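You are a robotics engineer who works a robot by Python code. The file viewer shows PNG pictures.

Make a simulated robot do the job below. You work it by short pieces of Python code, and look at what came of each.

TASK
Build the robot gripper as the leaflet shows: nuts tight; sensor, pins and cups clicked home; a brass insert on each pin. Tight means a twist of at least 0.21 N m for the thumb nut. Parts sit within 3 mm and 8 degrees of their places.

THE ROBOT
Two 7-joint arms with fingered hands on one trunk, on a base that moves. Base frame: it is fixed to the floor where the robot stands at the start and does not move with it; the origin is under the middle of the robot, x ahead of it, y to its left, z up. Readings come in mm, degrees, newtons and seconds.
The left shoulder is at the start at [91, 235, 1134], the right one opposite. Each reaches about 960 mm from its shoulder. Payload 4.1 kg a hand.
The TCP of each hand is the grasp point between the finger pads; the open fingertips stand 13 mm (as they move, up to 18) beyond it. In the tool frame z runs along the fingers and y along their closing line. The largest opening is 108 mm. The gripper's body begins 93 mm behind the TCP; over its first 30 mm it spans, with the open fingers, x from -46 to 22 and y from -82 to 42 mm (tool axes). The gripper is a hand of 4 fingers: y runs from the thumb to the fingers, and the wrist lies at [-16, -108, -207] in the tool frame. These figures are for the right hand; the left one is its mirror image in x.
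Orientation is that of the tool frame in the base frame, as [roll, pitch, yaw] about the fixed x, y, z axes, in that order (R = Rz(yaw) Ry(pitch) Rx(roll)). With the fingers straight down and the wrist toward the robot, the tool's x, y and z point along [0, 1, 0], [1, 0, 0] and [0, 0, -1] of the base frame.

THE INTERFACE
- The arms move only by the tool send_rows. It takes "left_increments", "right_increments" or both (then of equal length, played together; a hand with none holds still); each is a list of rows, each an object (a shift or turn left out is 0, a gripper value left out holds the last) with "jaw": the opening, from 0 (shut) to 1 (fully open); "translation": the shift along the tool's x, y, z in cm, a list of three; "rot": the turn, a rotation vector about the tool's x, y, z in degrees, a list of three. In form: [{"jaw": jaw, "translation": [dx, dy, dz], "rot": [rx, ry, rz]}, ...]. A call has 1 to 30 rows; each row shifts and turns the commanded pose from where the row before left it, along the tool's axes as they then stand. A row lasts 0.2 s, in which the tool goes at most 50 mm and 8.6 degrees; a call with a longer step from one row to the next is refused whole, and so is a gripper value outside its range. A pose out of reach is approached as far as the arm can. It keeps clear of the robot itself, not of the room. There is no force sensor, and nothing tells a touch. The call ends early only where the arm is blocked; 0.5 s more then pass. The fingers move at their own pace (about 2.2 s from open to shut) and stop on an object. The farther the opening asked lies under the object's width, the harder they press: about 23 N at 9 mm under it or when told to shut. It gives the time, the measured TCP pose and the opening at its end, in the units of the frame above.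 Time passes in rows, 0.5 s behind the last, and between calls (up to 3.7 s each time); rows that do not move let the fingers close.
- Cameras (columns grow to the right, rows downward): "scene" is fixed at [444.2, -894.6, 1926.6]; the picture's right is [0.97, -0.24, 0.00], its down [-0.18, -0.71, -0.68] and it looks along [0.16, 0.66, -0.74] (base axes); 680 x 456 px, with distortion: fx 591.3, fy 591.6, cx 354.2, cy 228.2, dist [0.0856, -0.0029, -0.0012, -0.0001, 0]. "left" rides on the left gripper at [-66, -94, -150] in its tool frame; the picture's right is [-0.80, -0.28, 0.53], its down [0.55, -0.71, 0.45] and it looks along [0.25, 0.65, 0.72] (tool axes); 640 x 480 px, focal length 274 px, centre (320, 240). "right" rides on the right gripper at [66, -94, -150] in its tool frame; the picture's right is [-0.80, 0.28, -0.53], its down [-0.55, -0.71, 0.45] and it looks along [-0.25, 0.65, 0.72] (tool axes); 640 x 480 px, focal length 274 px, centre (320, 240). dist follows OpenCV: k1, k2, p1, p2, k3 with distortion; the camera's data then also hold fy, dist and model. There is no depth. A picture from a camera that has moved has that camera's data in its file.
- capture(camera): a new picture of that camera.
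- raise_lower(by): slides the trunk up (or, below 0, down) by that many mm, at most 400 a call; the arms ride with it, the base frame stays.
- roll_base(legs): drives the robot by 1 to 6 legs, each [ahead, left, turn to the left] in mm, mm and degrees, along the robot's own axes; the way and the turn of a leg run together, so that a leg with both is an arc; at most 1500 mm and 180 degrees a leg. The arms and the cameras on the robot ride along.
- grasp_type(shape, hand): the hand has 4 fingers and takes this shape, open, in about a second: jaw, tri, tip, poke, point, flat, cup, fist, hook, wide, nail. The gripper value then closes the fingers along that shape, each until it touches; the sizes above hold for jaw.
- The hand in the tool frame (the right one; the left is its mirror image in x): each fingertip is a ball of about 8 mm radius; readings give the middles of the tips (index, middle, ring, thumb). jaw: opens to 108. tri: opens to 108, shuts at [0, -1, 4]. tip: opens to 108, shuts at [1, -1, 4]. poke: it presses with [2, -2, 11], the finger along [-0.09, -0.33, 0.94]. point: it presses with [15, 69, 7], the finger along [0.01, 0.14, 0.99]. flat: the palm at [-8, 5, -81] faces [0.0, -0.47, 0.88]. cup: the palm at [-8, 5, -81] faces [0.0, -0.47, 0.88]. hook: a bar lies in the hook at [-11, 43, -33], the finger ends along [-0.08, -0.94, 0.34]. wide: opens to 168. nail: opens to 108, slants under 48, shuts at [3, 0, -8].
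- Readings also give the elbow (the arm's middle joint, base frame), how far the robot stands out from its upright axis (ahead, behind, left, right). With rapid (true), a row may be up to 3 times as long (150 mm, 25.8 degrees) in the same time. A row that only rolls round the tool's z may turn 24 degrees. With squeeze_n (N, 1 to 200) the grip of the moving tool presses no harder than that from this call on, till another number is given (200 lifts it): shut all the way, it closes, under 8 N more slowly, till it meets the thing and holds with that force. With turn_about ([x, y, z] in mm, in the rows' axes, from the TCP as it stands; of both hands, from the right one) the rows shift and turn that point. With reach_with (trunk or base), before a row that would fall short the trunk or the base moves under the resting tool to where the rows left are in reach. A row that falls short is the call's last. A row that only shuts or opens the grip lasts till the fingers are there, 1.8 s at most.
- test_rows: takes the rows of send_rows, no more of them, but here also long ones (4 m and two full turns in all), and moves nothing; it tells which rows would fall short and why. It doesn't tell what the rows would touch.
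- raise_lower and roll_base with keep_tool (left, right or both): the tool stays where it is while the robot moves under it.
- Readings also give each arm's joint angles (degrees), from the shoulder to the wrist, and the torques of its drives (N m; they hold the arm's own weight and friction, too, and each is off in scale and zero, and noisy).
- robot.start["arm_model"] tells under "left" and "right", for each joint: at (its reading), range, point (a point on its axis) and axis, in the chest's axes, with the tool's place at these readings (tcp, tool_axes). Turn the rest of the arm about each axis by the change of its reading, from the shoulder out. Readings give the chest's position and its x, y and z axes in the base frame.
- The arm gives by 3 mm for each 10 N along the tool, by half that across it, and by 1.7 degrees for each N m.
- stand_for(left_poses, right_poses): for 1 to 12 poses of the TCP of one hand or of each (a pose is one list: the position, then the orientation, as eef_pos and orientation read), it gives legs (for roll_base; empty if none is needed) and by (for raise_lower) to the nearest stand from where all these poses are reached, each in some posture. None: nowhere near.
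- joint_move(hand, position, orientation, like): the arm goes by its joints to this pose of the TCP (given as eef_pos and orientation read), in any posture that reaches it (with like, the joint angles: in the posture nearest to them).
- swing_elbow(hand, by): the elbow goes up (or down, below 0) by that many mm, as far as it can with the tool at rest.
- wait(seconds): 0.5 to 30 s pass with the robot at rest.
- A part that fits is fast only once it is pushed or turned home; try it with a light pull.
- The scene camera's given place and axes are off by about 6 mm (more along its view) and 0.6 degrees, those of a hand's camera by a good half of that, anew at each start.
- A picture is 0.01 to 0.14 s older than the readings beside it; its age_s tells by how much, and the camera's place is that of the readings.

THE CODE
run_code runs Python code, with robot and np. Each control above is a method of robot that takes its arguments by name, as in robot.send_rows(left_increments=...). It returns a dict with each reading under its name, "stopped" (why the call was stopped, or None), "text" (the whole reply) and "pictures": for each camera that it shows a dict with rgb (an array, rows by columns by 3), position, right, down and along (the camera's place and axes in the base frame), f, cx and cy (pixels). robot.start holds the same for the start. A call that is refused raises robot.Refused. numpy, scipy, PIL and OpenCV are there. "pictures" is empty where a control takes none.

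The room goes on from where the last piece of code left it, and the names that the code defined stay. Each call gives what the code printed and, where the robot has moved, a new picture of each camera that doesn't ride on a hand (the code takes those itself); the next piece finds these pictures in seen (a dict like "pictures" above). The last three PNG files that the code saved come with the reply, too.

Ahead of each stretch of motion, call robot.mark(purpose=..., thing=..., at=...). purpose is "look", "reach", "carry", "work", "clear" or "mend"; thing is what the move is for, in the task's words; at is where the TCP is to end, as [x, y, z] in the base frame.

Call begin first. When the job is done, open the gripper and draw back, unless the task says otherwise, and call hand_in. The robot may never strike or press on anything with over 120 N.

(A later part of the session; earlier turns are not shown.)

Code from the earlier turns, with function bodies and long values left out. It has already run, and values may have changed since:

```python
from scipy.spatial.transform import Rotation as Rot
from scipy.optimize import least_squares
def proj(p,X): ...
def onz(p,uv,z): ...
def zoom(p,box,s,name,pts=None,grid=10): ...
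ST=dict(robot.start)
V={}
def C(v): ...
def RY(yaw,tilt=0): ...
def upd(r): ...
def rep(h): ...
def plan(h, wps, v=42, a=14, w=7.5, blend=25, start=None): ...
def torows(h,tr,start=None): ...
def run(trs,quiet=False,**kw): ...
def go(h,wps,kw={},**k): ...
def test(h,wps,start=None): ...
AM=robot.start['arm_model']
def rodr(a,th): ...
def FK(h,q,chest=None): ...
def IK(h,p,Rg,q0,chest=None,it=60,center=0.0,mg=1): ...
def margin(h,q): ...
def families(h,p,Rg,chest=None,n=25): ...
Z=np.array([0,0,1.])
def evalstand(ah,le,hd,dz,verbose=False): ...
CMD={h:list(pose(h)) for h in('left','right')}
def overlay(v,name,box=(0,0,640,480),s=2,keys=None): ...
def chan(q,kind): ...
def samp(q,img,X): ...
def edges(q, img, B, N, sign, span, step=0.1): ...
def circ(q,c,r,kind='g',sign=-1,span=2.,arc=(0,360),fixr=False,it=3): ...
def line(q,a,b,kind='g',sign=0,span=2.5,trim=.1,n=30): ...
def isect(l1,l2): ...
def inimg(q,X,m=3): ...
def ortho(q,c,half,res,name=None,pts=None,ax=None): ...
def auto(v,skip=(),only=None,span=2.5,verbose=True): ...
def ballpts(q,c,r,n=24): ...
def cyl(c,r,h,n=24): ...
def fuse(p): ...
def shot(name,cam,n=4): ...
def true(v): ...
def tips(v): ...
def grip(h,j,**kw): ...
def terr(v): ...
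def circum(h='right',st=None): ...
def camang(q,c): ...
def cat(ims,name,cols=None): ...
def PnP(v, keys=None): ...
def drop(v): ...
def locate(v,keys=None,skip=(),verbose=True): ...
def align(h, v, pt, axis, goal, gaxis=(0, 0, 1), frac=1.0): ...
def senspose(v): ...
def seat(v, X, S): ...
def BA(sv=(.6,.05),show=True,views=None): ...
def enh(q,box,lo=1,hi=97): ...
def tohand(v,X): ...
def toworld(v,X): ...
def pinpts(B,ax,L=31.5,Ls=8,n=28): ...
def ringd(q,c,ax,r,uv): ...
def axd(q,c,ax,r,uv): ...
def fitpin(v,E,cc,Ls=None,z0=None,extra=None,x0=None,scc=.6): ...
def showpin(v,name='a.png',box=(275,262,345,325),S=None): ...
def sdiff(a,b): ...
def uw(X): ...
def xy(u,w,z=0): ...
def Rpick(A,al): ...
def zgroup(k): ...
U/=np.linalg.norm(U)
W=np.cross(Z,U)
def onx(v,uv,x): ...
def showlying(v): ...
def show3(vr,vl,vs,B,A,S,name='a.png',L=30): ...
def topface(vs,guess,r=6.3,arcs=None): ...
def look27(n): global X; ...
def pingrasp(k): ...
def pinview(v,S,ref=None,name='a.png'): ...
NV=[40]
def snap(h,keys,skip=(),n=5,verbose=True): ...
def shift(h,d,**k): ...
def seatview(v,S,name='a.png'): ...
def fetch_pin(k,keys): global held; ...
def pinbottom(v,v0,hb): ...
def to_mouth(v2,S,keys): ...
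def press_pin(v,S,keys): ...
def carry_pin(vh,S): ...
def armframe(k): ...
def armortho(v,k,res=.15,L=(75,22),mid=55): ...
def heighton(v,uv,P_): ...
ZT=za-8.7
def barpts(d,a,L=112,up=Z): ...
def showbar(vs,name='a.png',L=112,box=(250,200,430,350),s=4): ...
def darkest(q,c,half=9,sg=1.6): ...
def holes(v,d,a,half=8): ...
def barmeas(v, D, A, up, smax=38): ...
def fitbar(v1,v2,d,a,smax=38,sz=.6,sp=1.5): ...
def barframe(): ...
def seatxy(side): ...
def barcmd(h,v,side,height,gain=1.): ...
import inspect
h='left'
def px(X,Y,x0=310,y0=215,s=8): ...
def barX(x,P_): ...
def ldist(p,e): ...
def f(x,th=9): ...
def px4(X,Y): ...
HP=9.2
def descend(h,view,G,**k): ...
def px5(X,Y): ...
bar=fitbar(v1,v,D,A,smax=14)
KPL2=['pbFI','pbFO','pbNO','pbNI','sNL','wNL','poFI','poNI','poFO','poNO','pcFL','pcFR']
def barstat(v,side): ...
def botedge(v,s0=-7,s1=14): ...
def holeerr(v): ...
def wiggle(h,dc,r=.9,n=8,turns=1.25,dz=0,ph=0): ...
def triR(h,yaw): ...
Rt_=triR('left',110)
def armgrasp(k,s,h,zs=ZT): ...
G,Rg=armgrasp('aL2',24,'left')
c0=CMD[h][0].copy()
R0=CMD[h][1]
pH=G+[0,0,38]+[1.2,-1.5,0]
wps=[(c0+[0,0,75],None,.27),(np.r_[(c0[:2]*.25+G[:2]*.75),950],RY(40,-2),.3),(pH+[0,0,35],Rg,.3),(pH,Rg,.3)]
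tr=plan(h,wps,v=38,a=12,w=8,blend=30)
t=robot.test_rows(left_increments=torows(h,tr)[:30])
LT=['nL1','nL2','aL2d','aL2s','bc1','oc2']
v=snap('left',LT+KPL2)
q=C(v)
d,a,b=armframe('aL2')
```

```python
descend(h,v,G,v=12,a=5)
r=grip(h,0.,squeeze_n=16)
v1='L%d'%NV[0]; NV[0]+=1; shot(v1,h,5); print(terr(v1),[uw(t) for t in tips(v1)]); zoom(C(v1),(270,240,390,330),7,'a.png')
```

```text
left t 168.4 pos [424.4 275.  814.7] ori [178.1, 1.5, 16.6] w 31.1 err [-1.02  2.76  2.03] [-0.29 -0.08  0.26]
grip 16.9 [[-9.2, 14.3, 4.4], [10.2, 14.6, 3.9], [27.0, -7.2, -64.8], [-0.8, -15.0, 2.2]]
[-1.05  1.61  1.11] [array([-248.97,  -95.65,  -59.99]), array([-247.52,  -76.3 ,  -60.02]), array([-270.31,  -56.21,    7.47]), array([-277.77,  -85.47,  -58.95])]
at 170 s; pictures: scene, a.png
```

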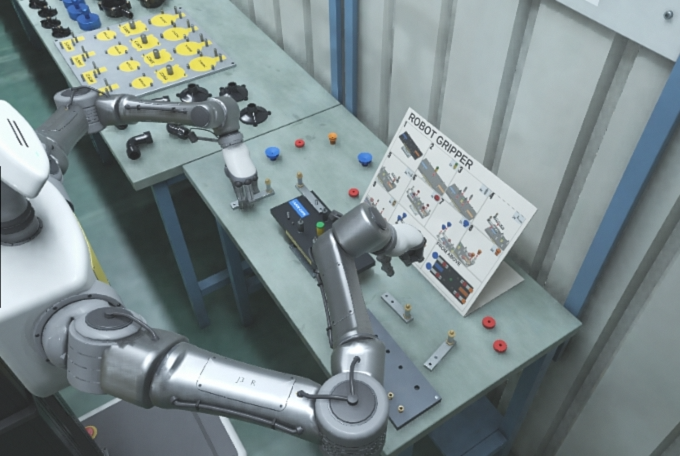

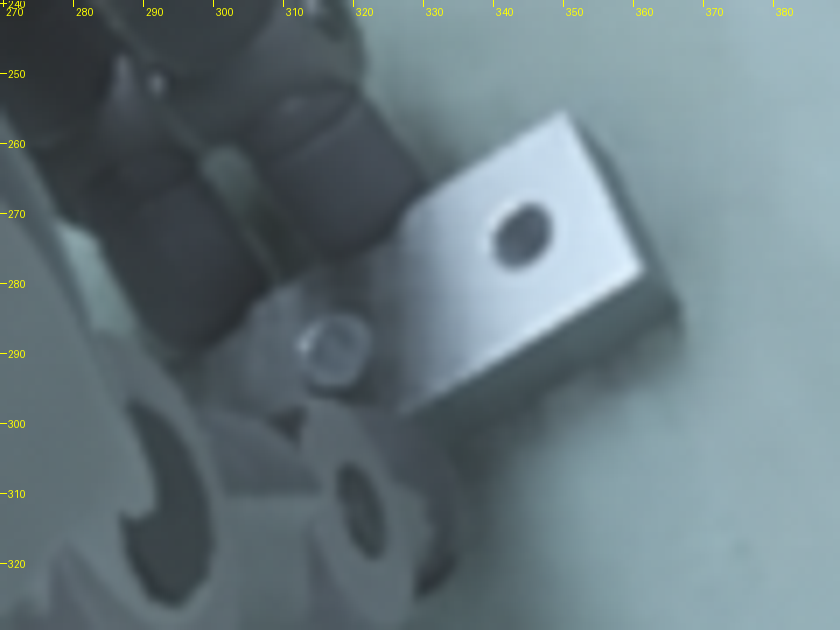

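```python
def edgepts(q,a,b,nn,span=1.6,n=14,sign=0,kind='g'):
    t=np.linspace(0,1,n); B0=a+t[:,None]*(b-a); off,pk,ok=edges(q,chan(q,kind),B0,np.tile(nn,(n,1)),sign,span); ok&=pk>max(4,.4*np.percentile(pk,75))
    if ok.sum()<n*.5: return None
    s=least_squares(lambda x:x[0]+x[1]*t[ok]-off[ok],[np.median(off[ok]),0],loss='cauchy',f_scale=.15)
    if np.median(np.abs(s.fun))>.12: return None
    t0,t1=t[ok].min(),t[ok].max()
    return np.array([a+tt*(b-a)+nn*(s.x[0]+s.x[1]*tt) for tt in(t0,t1)]),float(np.median(pk))
EO=dict(far=10.28,near=10.1,bot=10.0,end=-9.1,endb=-9.0)
def barfeat(v,D,A,up,span=1.6):
    q=C(v); B_=np.cross(up,A); B_*=np.sign((q['position']-D)@B_); F={}
    for k,c,r in(('d',D,2.85),('s',D+21.02*A,3.25)):
        f=circ(q,c,r,'g',1,span=span)
        if f and f[2]<.2 and f[3]>.85 and abs(f[1]-r)<.3: F[k]=proj(q,f[0])
    E=dict(far=(D-7*A-EO['far']*B_,D+7*A-EO['far']*B_,B_),near=(D-7*A+EO['near']*B_,D+12*A+EO['near']*B_,B_),bot=(D-7*A+EO['bot']*B_-HP*up,D+12*A+EO['bot']*B_-HP*up,B_),
           end=(D+EO['end']*A-8*B_,D+EO['end']*A+8*B_,A),endb=(D+EO['endb']*A-7*B_-HP*up,D+EO['endb']*A+7*B_-HP*up,A))
    for k,(a,b,nn) in E.items():
        e=edgepts(q,a,b,nn,span=span if k[:3]!='end' else min(span,1.1))
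        if e is not None: F[k]=proj(q,e[0])
    return F,E
def barfit(v,b0,sig=(1,1.5,.3,2,1.5,3),span=1.6,verbose=True,use=None):
    t,Rt=true(v); q=C(v); D0=toworld(v,b0['d']); A0=toworld(v,b0['s'])-D0; A0/=np.linalg.norm(A0); up0=Rt@b0['up']; up0-=A0*(A0@up0); up0/=np.linalg.norm(up0)
    Rb=np.c_[A0,np.cross(up0,A0),up0]; piv=D0+24*A0
    def tf(x,X): return piv+((X-piv)@Rb@Rot.from_rotvec(np.radians(x[3:])).as_matrix().T+x[:3])@Rb.T
    x=np.zeros(6)
    for it in range(2):
        D=tf(x,D0); A=tf(x,D0+A0)-D; up=tf(x,D0+up0)-D; F,_=barfeat(v,D,A,up,span if it==0 else 1.3); _,E=barfeat(v,D0,A0,up0)
        if use: F={k:F[k] for k in F if k in use}
        def f(x):
            r=[]
            for k,m in F.items():
                if k in('d','s'): r.append((proj(q,tf(x,D0+(21.02*A0 if k=='s' else 0)))-m)/.12)
                else:
                    p=proj(q,tf(x,np.array(E[k][:2]))); e=p[1]-p[0]; n=np.array([-e[1],e[0]])/np.linalg.norm(e); r.append((m-p[0])@n/(.25 if k!='endb' else .4))
            return np.r_[np.concatenate(r),x/np.array(sig)]
        s=least_squares(f,x,loss='soft_l1',f_scale=1.5); x=s.x
    D=tf(x,D0); A=tf(x,D0+A0)-D; up=tf(x,D0+up0)-D
    if verbose: print('barfit',v,'along,across,up,roll,pitch,yaw',x.round(2),list(F),s.fun[:-6].round(1))
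    return dict(d=tohand(v,D),s=tohand(v,D+21.02*A),up=Rt.T@up)
# test on the earlier views of the first bar
old=bar
for vv in('L73','L75','L77'): barfit(vv,old)
q=C(v1); 
def px7(X,Y): return np.array([X/7+270-.5,Y/7+240-.5])
zh=true(v1)[0][2]-4.1
D=onz(q,px7(522,236),zh); S=onz(q,px7(335,349),zh); A=(S-D)/np.linalg.norm(S-D); print(zh,np.linalg.norm(S-D))
b0=dict(d=tohand(v1,D),s=tohand(v1,D+21.02*A),up=true(v1)[1].T@Z)
bar=barfit(v1,b0,sig=(1,1.5,.5,.1,.1,3)); print(bar)
robot.mark(purpose='carry',thing='second long arm onto near-left stud and dowel',at=[float(x) for x in xy(-88,-38,14)])
go(h,[(CMD[h][0]+[0,0,18],)],v=6,a=3)
v='L%d'%NV[0]; NV[0]+=1; shot(v,h,5); print(ST['left_fingertips']); bar=barfit(v,bar); showbar([v1,v],box=(270,240,390,330),s=5)
```

```text
barfit L73 along,across,up,roll,pitch,yaw [-0.21 -0.01 -0.02  0.8  -1.21 -1.16] ['d', 's', 'far', 'near', 'end'] [-0.6 -0.1  0.3  0.2  0.1 -0.3  0.4 -0.2  0.5  0.2]
barfit L75 along,across,up,roll,pitch,yaw [-0.27  0.35 -0.06  0.57  2.26 -0.91] ['d', 's', 'far', 'near', 'bot', 'end', 'endb'] [-0.2  0.1 -0.1 -0.   0.2 -0.4 -0.1 -0.   0.2  0.1  0.   1.1 -0.1 -0.4]
barfit L77 along,across,up,roll,pitch,yaw [-0.27  0.51 -0.05 -0.49  1.09 -1.18] ['d', 's', 'far', 'near', 'bot', 'end', 'endb'] [-0.4  0.3 -0.  -0.2  0.  -0.2 -0.3  0.1  0.1  0.3  0.8  0.5 -0.4 -0.2]
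809.6846056879812 21.33313209027613
barfit L82 along,across,up,roll,pitch,yaw [ 0.17  0.06 -0.57  0.02 -0.01  0.7 ] ['d', 'far', 'near', 'end', 'endb'] [-0.6  0.6 -2.2 -1.2  0.7  0.6  1.5  0.3  0.1  0.3]
{'d': array([-22.45,  -0.81,   5.28]), 's': array([-1.44, -0.96,  4.69]), 'up': array([-0.03,  0.03, -1.  ])}
left t 171.4 pos [424.1 275.7 830.2] ori [178.3, 1.6, 16.6] w 15.2 err [-1.32  3.46 -0.47] [-0.12  0.07  0.26]
[[-9.2, 14.3, 4.4], [9.2, 13.4, 3.6], [26.6, -3.8, -70.5], [-0.2, -17.0, 3.4]]
barfit L83 along,across,up,roll,pitch,yaw [-0.15  0.36 -0.08  2.84  2.79  0.36] ['d', 'far', 'near', 'bot', 'end', 'endb'] [-0.1  1.5 -0.7 -0.9 -0.1 -0.7  0.   0.1  1.1  1.2 -0.8 -0.1]
at 171 s; pictures: scene, a.png
```

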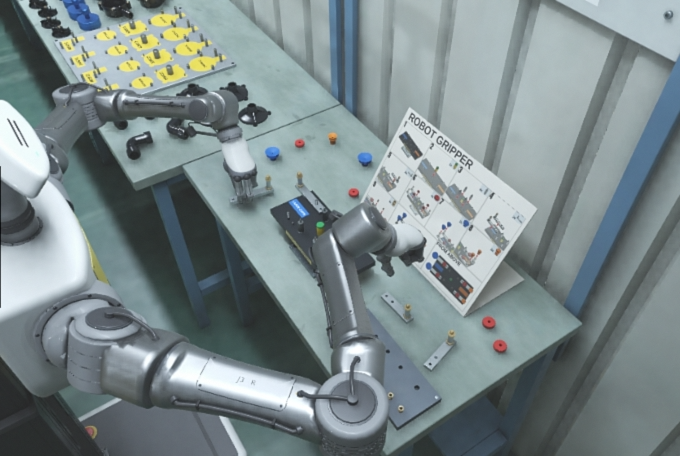

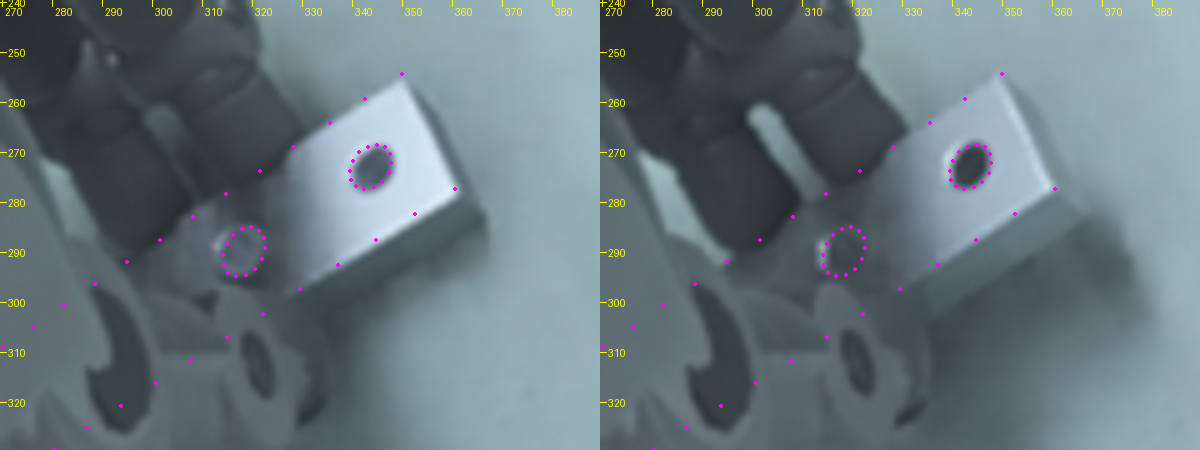

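```python
def setdepth(b,v,z):
    # slide the bar along the camera's rays so that its stud hole has tool z = z
    cp=tohand(v,C(v)['position']); k=(z-cp[2])/(b['s'][2]-cp[2]); m=(b['d']+b['s'])/2; dm=cp+(m-cp)*k-m
    return dict(d=b['d']+dm,s=b['s']+dm,up=b['up'])
print(b0); bar=setdepth(bar,v,b0['s'][2]+.15); print(bar)
p,R=barcmd(h,v,'NL',28.5+HP,1.)
c0=CMD[h][0].copy(); print(uw(p),uw(c0))
wps=[(np.r_[c0[:2],925]+10*U,None),(p-45*U+[0,0,24],RY(100,-2)),(p+[0,0,14],R),(p,R)]
wps[0]=(wps[0][0],RY(35,-2))
go(h,wps,v=28,a=8,w=7.5,blend=30)
v=snap('left',KPL2+['wFL','sFR','wFR']); bar2=barfit(v,bar,sig=(1,1.5,.2,2,1.5,3)); bar=bar2; barstat(v,'NL'); showbar([v],box=(270,240,390,330),s=7); overlay(v,'b.png',s=2)
```

```text
{'d': array([-22.64,  -1.03,   4.7 ]), 's': array([-1.63, -0.92,  4.12]), 'up': array([-0.03,  0.03, -1.  ])}
{'d': array([-22.74,  -1.18,   3.85]), 's': array([-1.73, -1.52,  4.27]), 'up': array([ 0.02,  0.08, -1.  ])}
[-84.11 -38.98  42.06] [-260.95  -85.06  -39.41]
left t 176.3 pos [528.4 123.7 914.4] ori [175.6, -1.3, 109.0] w 0.1 err [-0.9   1.81  2.26] [-0.07  0.05 -0.08]
L84 located (8, 0.17) ['sNL', 'wNL', 'wFR', 'poFI', 'poFO', 'poNO', 'poNI', 'pcFR'] true-cmd [0.87 1.56 2.09] [-0.01  0.08 -0.1 ]
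Traceback (most recent call last):
  File "code118", line 11, in <module>
    v=snap('left',KPL2+['wFL','sFR','wFR']); bar2=barfit(v,bar,sig=(1,1.5,.2,2,1.5,3)); bar=bar2; barstat(v,'NL'); showbar([v],box=(270,240,390,330),s=7); overlay(v,'b.png',s=2)
                                                  ~~~~~~^^^^^^^^^^^^^^^^^^^^^^^^^^^^^^
  File "code117", line 35, in barfit
    s=least_squares(f,x,loss='soft_l1',f_scale=1.5); x=s.x
  File "code117", line 34, in f
    return np.r_[np.concatenate(r),x/np.array(sig)]
                 ~~~~~~~~~~~~~~^^^
ValueError: need at least one array to concatenate
at 176 s; pictures: scene
```

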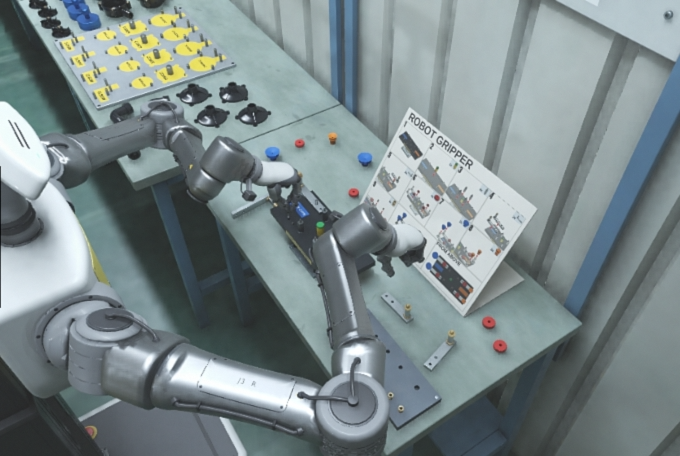

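```python
shot('S_b2','scene',6)
zoom(C('S_b2'),(200,160,330,250),9,'a.png'); overlay(v,'b.png',s=2)
```

```text
at 176 s; pictures: a.png, b.png
```

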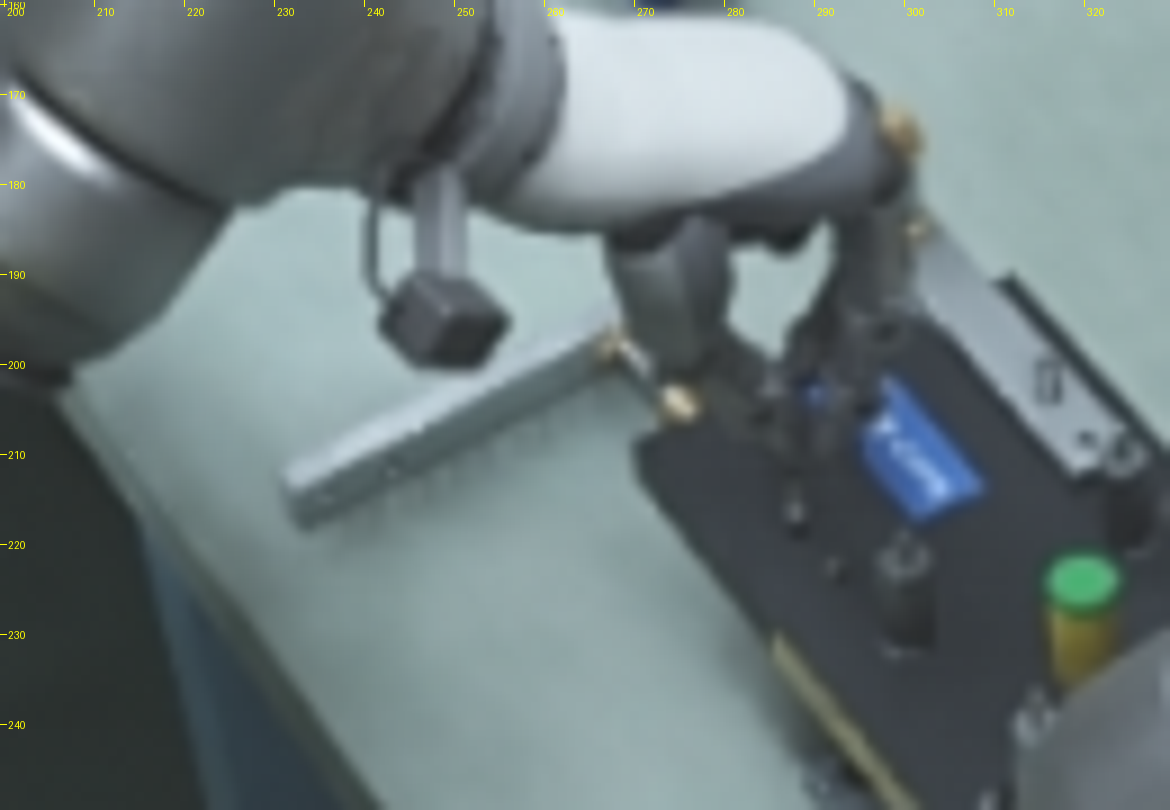

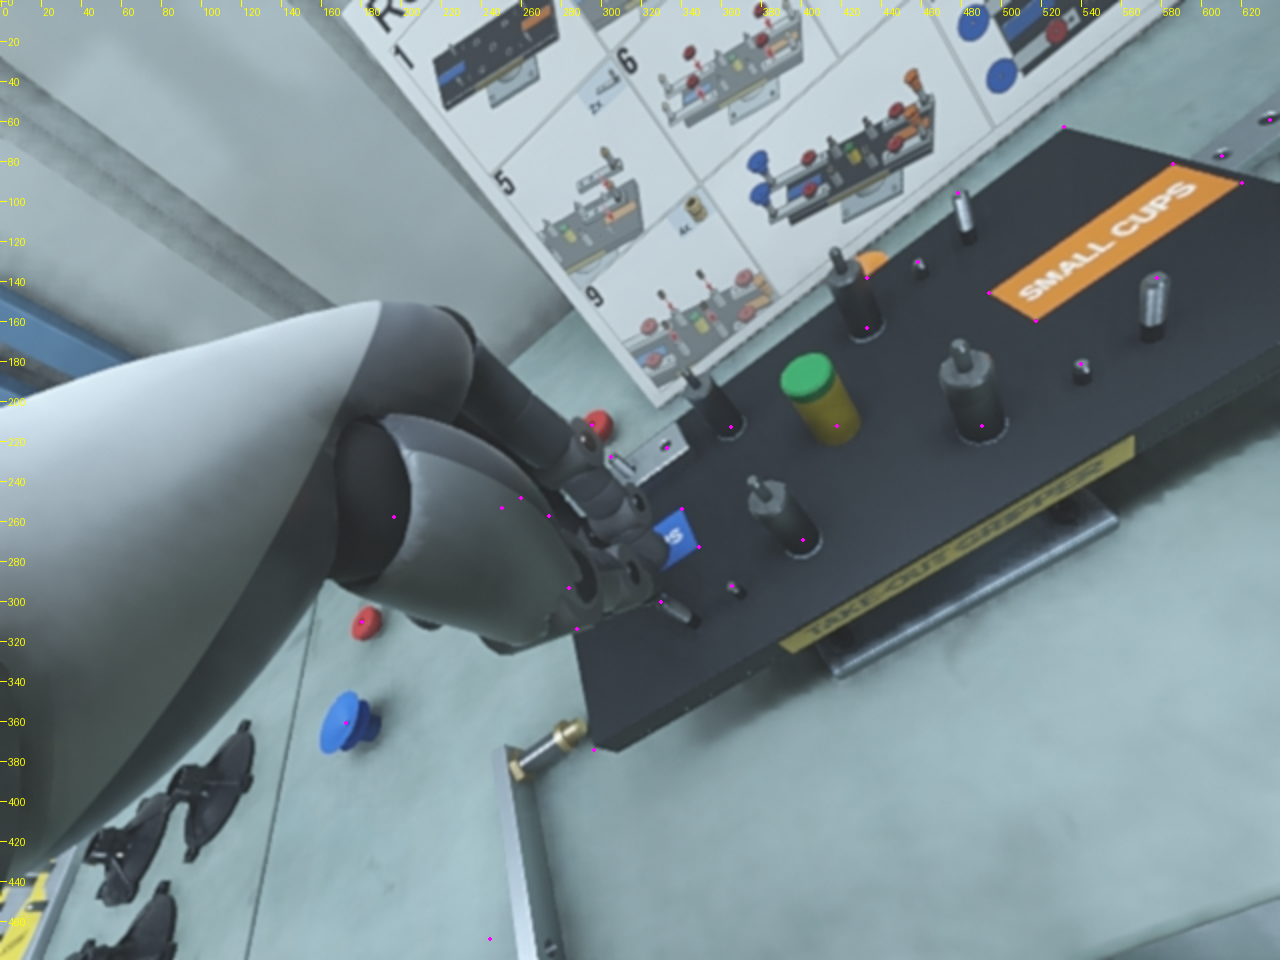

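```python
q=C(v); zoom(q,(230,340,320,480),7,'a.png')
for k in V:
    if k[0]=='R' and 'st' in V[k] and V[k]['st'].get('right_width',99)<20: st=V[k]['st']; print(k,st['right_width'],st['right_fingertips'])
print(ST['left_joints'] if 'left_joints' in ST else [k for k in ST])
print(AM['left']['lim'])
```

```text
R5 11.4 [[10.1, 10.0, 5.0], [-10.0, 13.7, 4.0], [-27.3, -6.9, -60.2], [-1.1, -17.6, 2.6]]
R6 10.3 [[9.9, 8.2, 3.8], [-9.3, 12.1, 4.3], [-26.9, -4.9, -70.7], [0.6, -13.4, 3.0]]
R7 10.3 [[9.9, 8.2, 3.8], [-9.3, 12.1, 4.3], [-26.9, -4.9, -70.7], [0.6, -13.4, 3.0]]
R8 10.2 [[9.9, 8.2, 3.8], [-9.1, 12.3, 2.5], [-26.9, -4.9, -70.7], [-0.4, -13.1, 1.4]]
R9 10.5 [[9.9, 8.2, 3.8], [-9.1, 12.3, 2.5], [-26.9, -4.9, -70.7], [-0.4, -13.1, 1.4]]
R10 8.7 [[8.9, 9.3, 4.1], [-8.1, 12.4, 3.8], [-26.9, -4.9, -70.7], [-0.5, -13.3, 1.6]]
R13 5.4 [[8.8, 8.4, 3.7], [-11.9, 6.9, 4.0], [-27.1, -7.1, -64.9], [0.9, -8.4, 1.9]]
R14 3.2 [[10.4, 7.2, 3.1], [-12.2, 9.0, 4.8], [-26.8, -4.2, -70.8], [2.0, -6.4, 1.0]]
R15 3.2 [[10.4, 7.2, 3.1], [-12.2, 9.0, 4.8], [-26.8, -4.2, -70.8], [2.0, -6.4, 1.0]]
R16 0.0 [[12.9, 5.2, 5.7], [-9.6, -7.3, -1.6], [-26.8, -4.2, -70.8], [3.7, 1.0, 0.3]]
R17 0.0 [[8.0, 9.2, 6.2], [-11.7, -9.3, -2.7], [-26.8, -4.2, -70.8], [2.4, 3.3, -0.6]]
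R22 9.3 [[1.5, 11.3, 4.0], [-8.8, -4.3, -53.8], [-26.9, -8.6, -62.1], [0.2, -14.2, 2.5]]
R23 6.4 [[1.7, 10.5, 4.9], [-9.3, -3.1, -59.5], [-27.0, -6.2, -67.1], [0.2, -14.2, 2.5]]
R24 6.4 [[1.7, 10.5, 4.9], [-9.3, -3.1, -59.5], [-27.0, -6.2, -67.1], [0.2, -14.2, 2.5]]
R25 8.8 [[1.7, 10.5, 4.9], [-8.6, -3.1, -57.8], [-26.8, -7.0, -66.1], [0.2, -14.2, 2.5]]
R26 8.0 [[1.7, 10.5, 4.9], [-9.7, -3.3, -60.5], [-27.1, -4.4, -67.3], [-0.1, -12.8, 2.3]]
R27 7.9 [[1.9, 10.2, 4.3], [-9.2, -2.2, -63.4], [-27.7, -4.9, -70.8], [-0.1, -12.8, 2.3]]
R28 7.8 [[1.9, 10.2, 4.3], [-9.2, -2.2, -63.4], [-27.7, -4.9, -70.8], [0.1, -11.2, 3.5]]
R29 6.4 [[1.3, 10.0, 4.9], [-8.4, -2.6, -64.4], [-27.7, -4.9, -70.8], [0.7, -12.2, 1.6]]
R30 7.0 [[1.9, 5.4, 2.2], [-9.2, -2.1, -62.7], [-27.2, -5.4, -69.7], [2.5, -4.9, -0.5]]
R32 8.8 [[5.8, 11.0, 4.0], [-9.1, -3.8, -55.5], [-26.5, -7.3, -65.1], [0.1, -12.3, 3.0]]
R33 8.4 [[5.0, 9.4, 3.9], [-9.4, -1.3, -64.3], [-27.1, -3.6, -71.4], [0.1, -12.3, 3.0]]
R34 8.2 [[5.0, 9.4, 3.9], [-9.4, -1.3, -64.3], [-27.1, -3.6, -71.4], [0.2, -12.9, 3.3]]
R37 10.4 [[0.4, 11.2, 3.9], [-10.3, -4.1, -53.3], [-26.7, -7.7, -61.8], [-0.2, -14.5, 2.4]]
R38 10.3 [[0.4, 11.2, 3.9], [-8.9, -3.8, -64.1], [-27.3, -3.9, -70.9], [-0.2, -14.5, 2.4]]
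R39 10.4 [[0.4, 11.2, 3.9], [-8.9, -3.8, -64.1], [-27.3, -3.9, -70.9], [-0.2, -14.5, 2.4]]
R40 10.4 [[0.4, 11.2, 3.9], [-8.9, -3.8, -64.1], [-27.3, -3.9, -70.9], [-0.2, -14.5, 2.4]]
R41 8.4 [[4.7, 10.7, 5.8], [-8.9, -3.8, -64.1], [-27.3, -3.9, -70.9], [-0.3, -12.7, 2.7]]
R42 9.0 [[4.7, 10.7, 5.8], [-8.9, -3.8, -64.1], [-27.3, -3.9, -70.9], [-0.3, -12.7, 2.7]]
R43 8.1 [[4.7, 10.7, 5.8], [-8.9, -3.8, -64.1], [-27.3, -3.9, -70.9], [-0.3, -12.7, 2.7]]
R46 11.7 [[1.0, 10.6, 4.0], [-9.4, -3.6, -54.4], [-27.1, -7.9, -62.0], [0.5, -14.7, 3.4]]
R47 11.6 [[1.0, 10.6, 4.0], [-8.6, -2.3, -62.7], [-27.0, -4.4, -71.3], [0.5, -14.7, 3.4]]
R48 11.9 [[1.0, 10.6, 4.0], [-8.6, -2.3, -62.7], [-27.0, -4.4, -71.3], [0.3, -13.3, 2.0]]
R49 12.2 [[1.0, 10.6, 4.0], [-8.6, -2.3, -62.7], [-27.0, -4.4, -71.3], [0.3, -13.3, 2.0]]
R50 10.7 [[1.0, 10.6, 4.0], [-8.6, -2.3, -62.7], [-27.0, -4.4, -71.3], [0.3, -13.3, 2.0]]
R51 10.8 [[1.0, 10.6, 4.0], [-8.6, -2.3, -62.7], [-27.0, -4.4, -71.3], [0.3, -13.3, 2.0]]
R54 9.4 [[1.5, 11.0, 5.4], [-8.1, -3.9, -58.7], [-26.8, -6.8, -66.8], [-0.7, -14.0, 3.1]]
R55 9.3 [[0.7, 10.7, 3.5], [-9.2, -2.7, -62.8], [-27.1, -3.8, -71.1], [-0.7, -14.0, 3.1]]
R56 10.4 [[0.7, 10.7, 3.5], [-9.2, -2.7, -62.8], [-27.1, -3.8, -71.1], [-0.7, -14.0, 3.1]]
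R57 11.0 [[0.7, 10.7, 3.5], [-9.2, -2.7, -62.8], [-27.1, -3.8, -71.1], [-0.7, -14.0, 3.1]]
R58 10.0 [[1.2, 9.1, 3.2], [-9.2, -2.7, -62.8], [-27.1, -3.8, -71.1], [-0.7, -14.0, 3.1]]
R59 9.2 [[1.4, 10.1, 3.9], [-9.2, -2.7, -62.8], [-27.1, -3.8, -71.1], [-0.7, -14.0, 3.1]]
['stopped', 'text', 't', 'left_eef_pos', 'left_orientation', 'left_width', 'left_shape', 'left_fingertips', 'left_joint angles', 'left_joint torques', 'left_elbow', 'right_eef_pos', 'right_orientation', 'right_width', 'right_shape', 'right_fingertips', 'right_joint angles', 'right_joint torques', 'right_elbow', 'trunk travel left (down, up)', 'robot x, y, heading', 'stands out', 'chest position', 'chest axes', 'pictures', 'arm_model', "right joints allow a turn about the tool's z of", "left joints allow a turn about the tool's z of"]
[[ -66.  170.]
 [ -23.  147.]
 [-147.  147.]
 [   2.  144.]
 [-164.  164.]
 [-115.  115.]
 [-172.  172.]]
at 176 s; pictures: a.png
```

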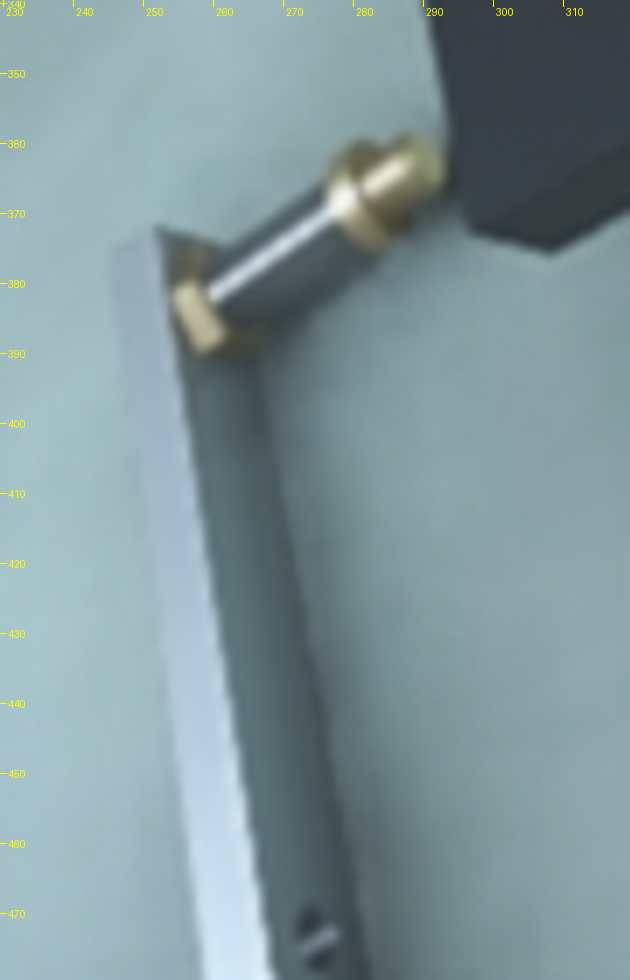

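```python
for nm,p_,z in(('c_bot',(245.5,375.5),820.9),('c_top',(251.5,371.7),820.4),('e_bot',(258.3,479.5),820.9),('e_top',(268,479.5),820.4),('base',(259.8,382.3),810.5),('collar',(281.3,367),809.5),('tip',(290.5,361.5),809),('hole',(274.6,473.7),810.5)):
    print(nm,uw(onz(q,np.array(p_),z)))
qs=C('S_b2')
for nm,p_,z in(('end_top',(231,212.5),820.9),('tip',(275.3,204.2),809),('nut',(267,198),812)):
    print('scene',nm,uw(onz(qs,np.array(p_),z)))
print(ST['left_joint angles'],ST['left_elbow'],ST['chest position'])
```

```text
c_bot [-243.45  -11.34  -49.18]
c_top [-234.7   -11.01  -49.68]
e_bot [-236.54 -102.73  -49.18]
e_top [-226.1  -105.62  -49.68]
base [-233.47  -21.51  -59.58]
collar [-202.24  -18.8   -60.58]
tip [-189.53  -18.65  -61.08]
hole [-227.04 -102.16  -59.58]
scene end_top [-229.16 -132.49  -49.18]
scene tip [-204.29  -17.79  -61.08]
scene nut [-234.31  -26.21  -58.08]
[58.9, 42.6, -60.4, 135.2, 33.3, -105.2, 86.2] [265.4, 383.4, 1007.6] [34.4, -147.1, 1119.1]
at 176 s; pictures: none, as the robot has not moved
```

```python
pd=np.cos(np.radians(4.8))*U+np.sin(np.radians(4.8))*W; ad=np.cross(Z,pd)   # post direction, bar direction d->s
base=xy(-233.4,-21.4,0); base[2]=810.4
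yaw0=np.degrees(np.arctan2(-pd[1],-pd[0])); R0g=RY(yaw0,-1.5); print(yaw0)
Gc=base+19.5*pd; G0=Gc-R0g@[0,-1.,4]; G0[2]=ZT+13.3
piv=base-10*pd; piv[2]=ZT
def rollpose(a,G0=G0,lift=0):
    Q=Rot.from_rotvec(-np.radians(a)*ad).as_matrix(); return piv+Q@(G0-piv)+[0,0,lift],Q@R0g
print(rollpose(90)[1].T@Z, (Rot.from_rotvec(-np.radians(90)*ad).as_matrix()@pd))
qj=np.array(ST['left_joint angles'])
seq=[(G0+[0,0,110],R0g),(G0+[0,0,50],R0g),(G0,R0g)]+[rollpose(a) for a in(15,30,45,60,68,75)]
for p_,R_ in seq:
    qj,e,pt=IK('left',p_,R_,qj,center=.5); print(qj.round(),round(e,1),round(margin('left',qj)),'elbow',uw(pt[3]).round(),'wrist',uw(pt[5]).round())
for nm,p_ in(('black1',(135,150)),('black2',(152,140)),('edgeA',(184,165)),('edgeB',(224,233)),('edge2',(138,182))): print(nm,uw(onz(qs,np.array(p_,float),815 if nm[0]=='b' else ZT)))
shot('S_b3','scene',3); zoom(C('S_b3'),(100,80,330,260),5,'a.png')
```

```text
114.83633293844605
[-1. -0.  0.] [-0.  0.  1.]
[ 59.  65. -60. 135.  44. -88.  85.] 0.0 9 elbow [-532. -269.  214.] wrist [-221. -133.  258.]
[ 56.  64. -68. 133.  35. -83.  88.] 0.0 11 elbow [-532. -274.  193.] wrist [-221. -133.  198.]
[ 52.  62. -72. 130.  28. -79.  90.] 0.0 14 elbow [-529. -278.  169.] wrist [-221. -133.  148.]
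[ 44.  69. -65. 130.  28. -62.  94.] 0.0 14 elbow [-561. -324.  170.] wrist [-277. -138.  144.]
[ 35.  73. -59. 128.  28. -43.  97.] 0.0 16 elbow [-583. -368.  166.] wrist [-331. -143.  126.]
[ 25.  74. -52. 123.  29. -25. 100.] 0.0 21 elbow [-592. -405.  150.] wrist [-378. -147.   94.]
[ 18.  72. -46. 118.  32.  -8. 100.] 0.0 26 elbow [-592. -431.  126.] wrist [-415. -150.   51.]
[ 15.  70. -46. 115.  36.   0.  99.] 0.0 29 elbow [-590. -439.  114.] wrist [-430. -151.   25.]
[ 15.  70. -47. 112.  41.   8.  98.] 0.0 32 elbow [-588. -440.  108.] wrist [-440. -152.   -0.]
black1 [-609.8  -247.9   -55.08]
black2 [-627.09 -191.48  -55.08]
edgeA [-491.6  -154.22  -69.18]
edgeB [-191.93 -173.17  -69.18]
edge2 [-493.09 -286.05  -69.18]
at 176 s; pictures: a.png
```

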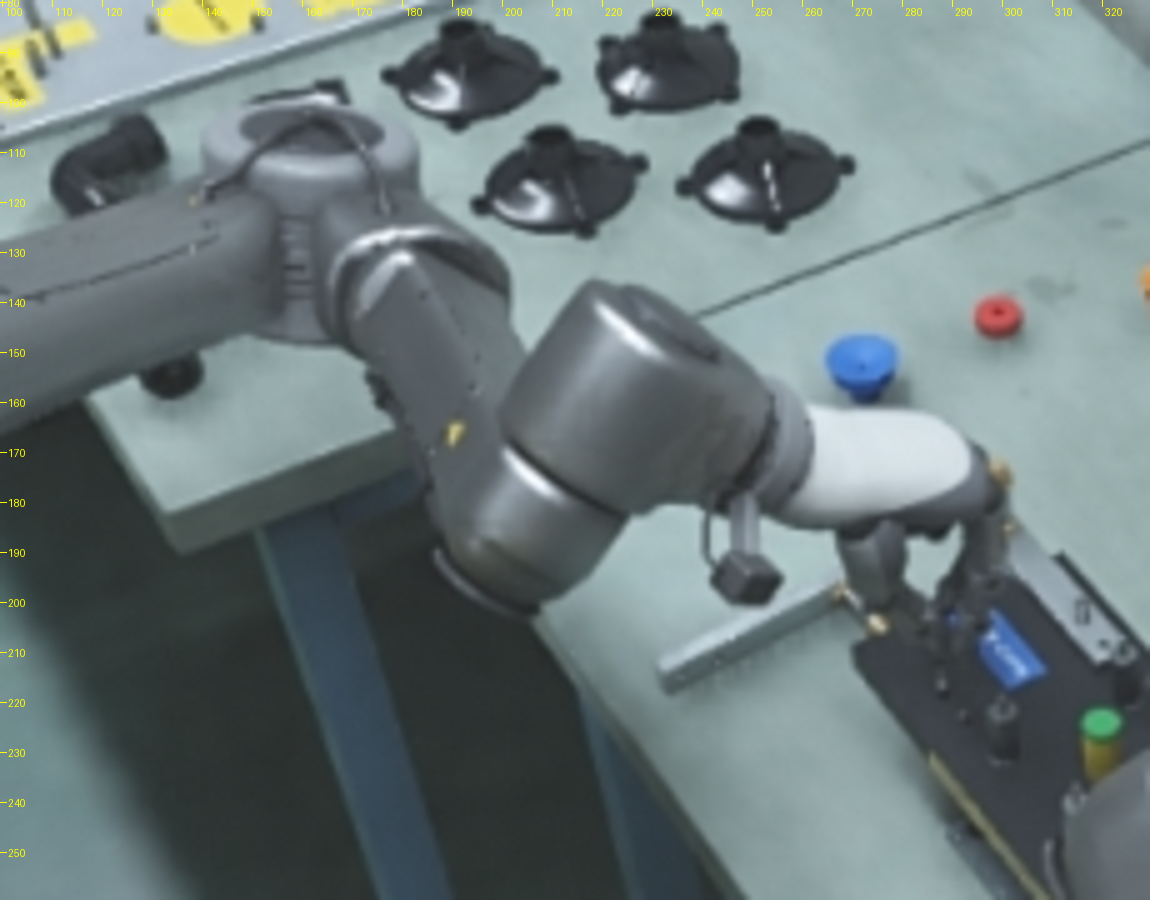

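```python
qn=np.array(ST['left_joint angles']); t_,Rm_,ax,pt=FK('left',qn); print(t_,ST['left_eef_pos']); print(np.c_[pt,ax])
wc=t_+Rm_@[16,-108,-207]; print(wc)
P=[wc+ax[5]*s for s in np.arange(-140,141,20)]+[wc+ax[4]*s for s in np.arange(-200,1,40)]+[wc+ax[6]*s for s in np.arange(0,120,30)]
qs=C('S_b3'); zoom(qs,(130,90,310,230),6,'a.png',proj(qs,np.array(P))); print(proj(qs,wc),proj(qs,wc+100*ax[5]))
qj=qn.copy()
for p_,R_ in seq:
    qj,e,pt=IK('left',p_,R_,qj,center=.5); t_,Rm_,ax,pt=FK('left',qj); print(qj.round(),'a6',[round(ax[5]@x,2) for x in(U,W,Z)],'a5',[round(ax[4]@x,2) for x in(U,W,Z)],'wrist h',round((t_+Rm_@[16,-108,-207])[2]-ZT))
```

```text
[525.62 122.77 916.72] [528.4, 123.7, 914.4]
[[  38.79   31.83 1119.33    0.33   -0.9    -0.3 ]
 [  32.13  104.4  1129.38    0.57   -0.06    0.82]
 [  93.88  194.06 1092.74   -0.54   -0.78    0.32]
 [ 263.79  385.21 1006.84   -0.19   -0.26   -0.95]
 [ 314.95  288.83 1022.49   -0.2     0.96   -0.22]
 [ 404.1    93.35 1114.61   -0.69   -0.29   -0.66]
 [ 438.32  106.15 1073.5    -0.62   -0.23    0.75]]
[ 404.36   93.27 1114.69]
[222.21 157.33] [195.45 195.22]
[ 59.  65. -60. 135.  44. -88.  85.] a6 [np.float64(0.14), np.float64(-0.77), np.float64(-0.62)] a5 [np.float64(-0.99), np.float64(-0.16), np.float64(-0.03)] wrist h 327
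[ 56.  64. -68. 133.  35. -83.  88.] a6 [np.float64(0.09), np.float64(-0.78), np.float64(-0.62)] a5 [np.float64(-0.98), np.float64(-0.18), np.float64(0.08)] wrist h 267
[ 52.  62. -72. 130.  28. -79.  90.] a6 [np.float64(0.06), np.float64(-0.78), np.float64(-0.62)] a5 [np.float64(-0.97), np.float64(-0.2), np.float64(0.15)] wrist h 217
[ 44.  69. -65. 130.  28. -62.  94.] a6 [np.float64(0.17), np.float64(-0.77), np.float64(-0.62)] a5 [np.float64(-0.93), np.float64(-0.33), np.float64(0.16)] wrist h 213
[ 35.  73. -59. 128.  28. -43.  97.] a6 [np.float64(0.26), np.float64(-0.76), np.float64(-0.6)] a5 [np.float64(-0.86), np.float64(-0.46), np.float64(0.2)] wrist h 195
[ 25.  74. -52. 123.  29. -25. 100.] a6 [np.float64(0.37), np.float64(-0.74), np.float64(-0.56)] a5 [np.float64(-0.78), np.float64(-0.57), np.float64(0.24)] wrist h 163
[ 18.  72. -46. 118.  32.  -8. 100.] a6 [np.float64(0.5), np.float64(-0.73), np.float64(-0.46)] a5 [np.float64(-0.7), np.float64(-0.66), np.float64(0.27)] wrist h 120
[ 15.  70. -46. 115.  36.   0.  99.] a6 [np.float64(0.58), np.float64(-0.73), np.float64(-0.37)] a5 [np.float64(-0.67), np.float64(-0.68), np.float64(0.3)] wrist h 94
[ 15.  70. -47. 112.  41.   8.  98.] a6 [np.float64(0.62), np.float64(-0.73), np.float64(-0.29)] a5 [np.float64(-0.64), np.float64(-0.69), np.float64(0.34)] wrist h 69
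at 176 s; pictures: a.png
```

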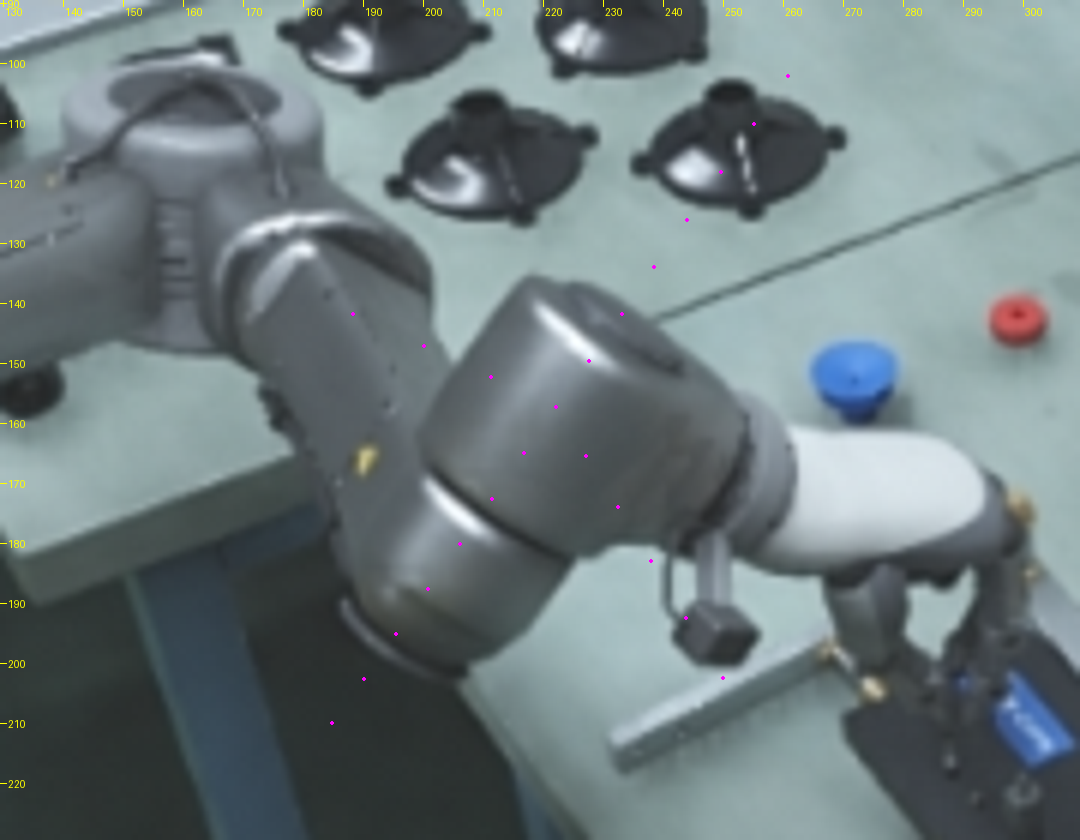

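```python
robot.mark(purpose='mend',thing='dropped long arm: take it by the post to right it',at=[float(x) for x in G0])
c0=CMD[h][0].copy(); e0=np.array([-.8,1.4,1.])
pH=G0+[0,0,36]-e0
go(h,[(np.r_[(pH+25*U-10*W)[:2],c0[2]+5],R0g,.28),(pH+[0,0,25],None,.28),(pH,)],v=28,a=9,blend=30)
v=snap('left',['sNL','wNL','pcNL','poFI','poNI','poNO','poFO','pcNR']); overlay(v,'a.png',s=2)
q=C(v); zoom(q,(280,240,400,340),8,'b.png',proj(q,np.array([base+s*pd for s in range(0,45,4)]+[base+s*ad+[0,0,10] for s in range(-60,12,6)])))
```

```text
left t 178.6 pos [503.3 252.5 848.7] ori [178.5, 0.1, 114.9] w 30.5 err [-1.17  3.05 -0.5 ] [-0.09 -0.04  0.06]
L85 located (2, 0.05) ['sNL', 'wNL'] true-cmd [-0.89  3.    0.53] [-0.13 -0.09 -0.04]
at 179 s; pictures: scene, a.png, b.png
```

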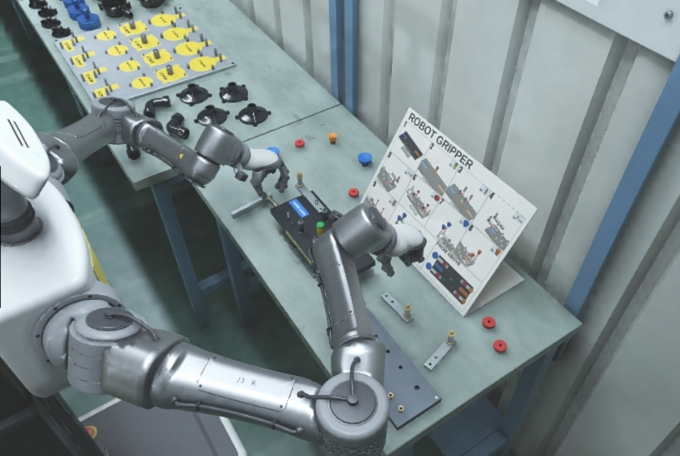

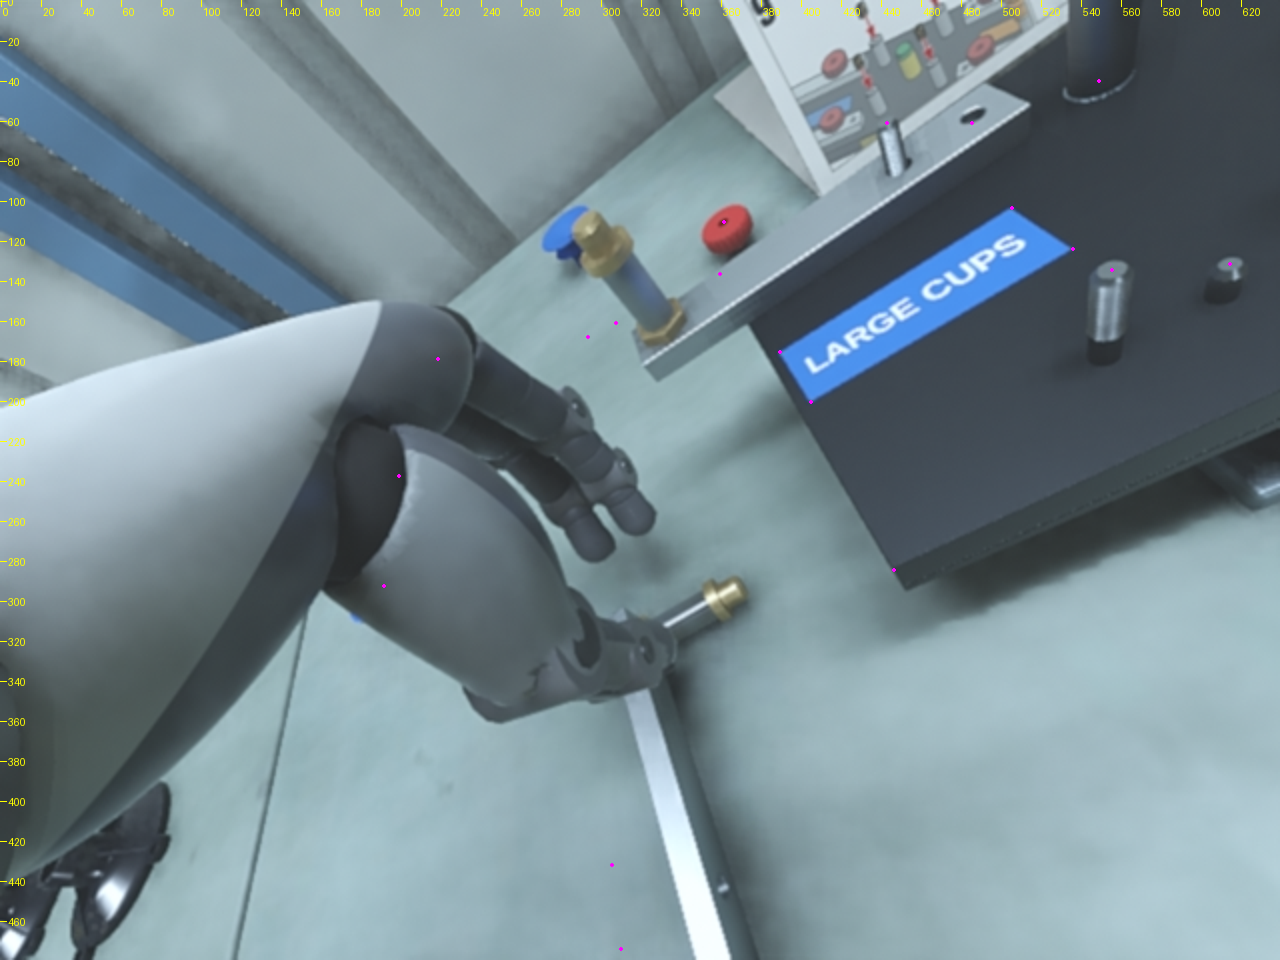

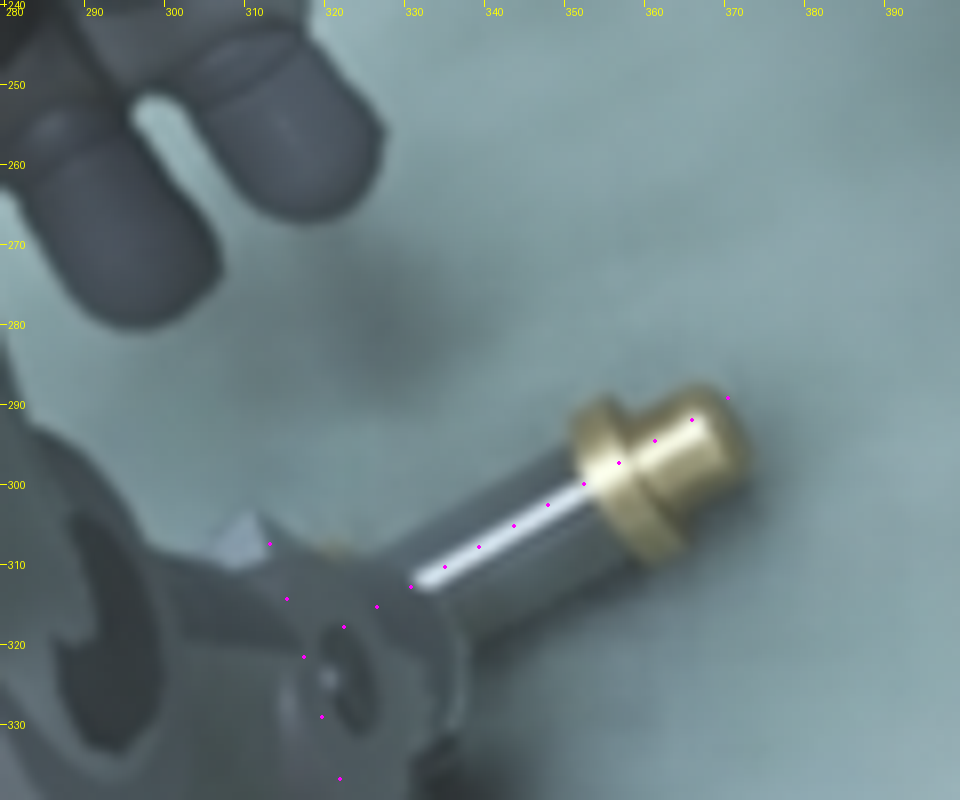

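```python
locate(v,['sNL','wNL','pcNL','pbFI','pbFO','pbNO','pbNI','nL1','sFL'])
q=C(v)
for vv,pts in((v,(('sh0',(333,314.7)),('sh1',(354,302.8)),('collar',(357.8,299.7)),('tip',(369.5,293.5)))),('L84',(('collar',(281.3,367)),('tip',(290.5,361.5))))):
    for nm,p_ in pts: print(vv,nm,uw(onz(C(vv),np.array(p_),810.)))
print('corner',uw(onz(q,np.array([311.3,303.4]),820.6)),uw(onz(q,np.array([365.8,479.]),820.6)))
print([uw(t) for t in tips(v)])
```

```text
L85 located (7, 0.14) ['nL1', 'sNL', 'wNL', 'pbFI', 'pbFO', 'pbNO', 'pbNI'] true-cmd [-0.35  2.86  0.09] [-0.13 -0.1  -0.1 ]
L85 sh0 [-223.7   -22.41  -60.08]
L85 sh1 [-204.68  -21.2   -60.08]
L85 collar [-201.11  -20.31  -60.08]
L85 tip [-191.09  -19.98  -60.08]
L84 collar [-201.85  -19.06  -60.08]
L84 tip [-188.81  -19.18  -60.08]
corner [-234.21  -11.38  -49.48] [-223.86 -117.02  -49.48]
[array([-208.57,    5.76,  -23.74]), array([-225.75,    3.57,  -24.51]), array([-241.26,  -29.61,   38.31]), array([-214.52,  -41.5 ,  -23.92])]
at 179 s; pictures: none, as the robot has not moved
```

```python
pd=np.cos(np.radians(5.4))*U+np.sin(np.radians(5.4))*W; ad=np.cross(Z,pd)
base=xy(-233.1,-22.8,0); base[2]=810.4
Gc=base+19.5*pd; G0=Gc-R0g@[0,-1.,4]; G0[2]=ZT+13.2
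descend(h,v,G0,v=10,a=5)
r=grip(h,0.,squeeze_n=14)
v=snap('left',['sNL','wNL','pcNL','pbFI','pbFO','pbNO','pbNI','nL1']); print([uw(t) for t in tips(v)]); zoom(C(v),(260,230,400,400),6,'a.png')
```

```text
left t 180.4 pos [501.1 250.8 813.9] ori [178.5, 0.1, 114.9] w 30.5 err [-1.89  3.49 -0.11] [-0.09 -0.04  0.06]
grip 9.7 [[-8.6, 11.1, 3.6], [9.1, 10.8, 4.2], [27.5, -8.7, -61.2], [0.3, -12.4, 3.5]]
L86 located (6, 0.34) ['nL1', 'sNL', 'pbFI', 'pbFO', 'pbNO', 'pbNI'] true-cmd [-0.84  2.65  0.41] [-0.09 -0.06  0.03]
[array([-206.1 ,   -8.73,  -58.95]), array([-223.71,  -10.5 ,  -59.59]), array([-240.38,  -33.21,    5.24]), array([-212.99,  -32.89,  -59.49])]
at 182 s; pictures: scene, a.png
```

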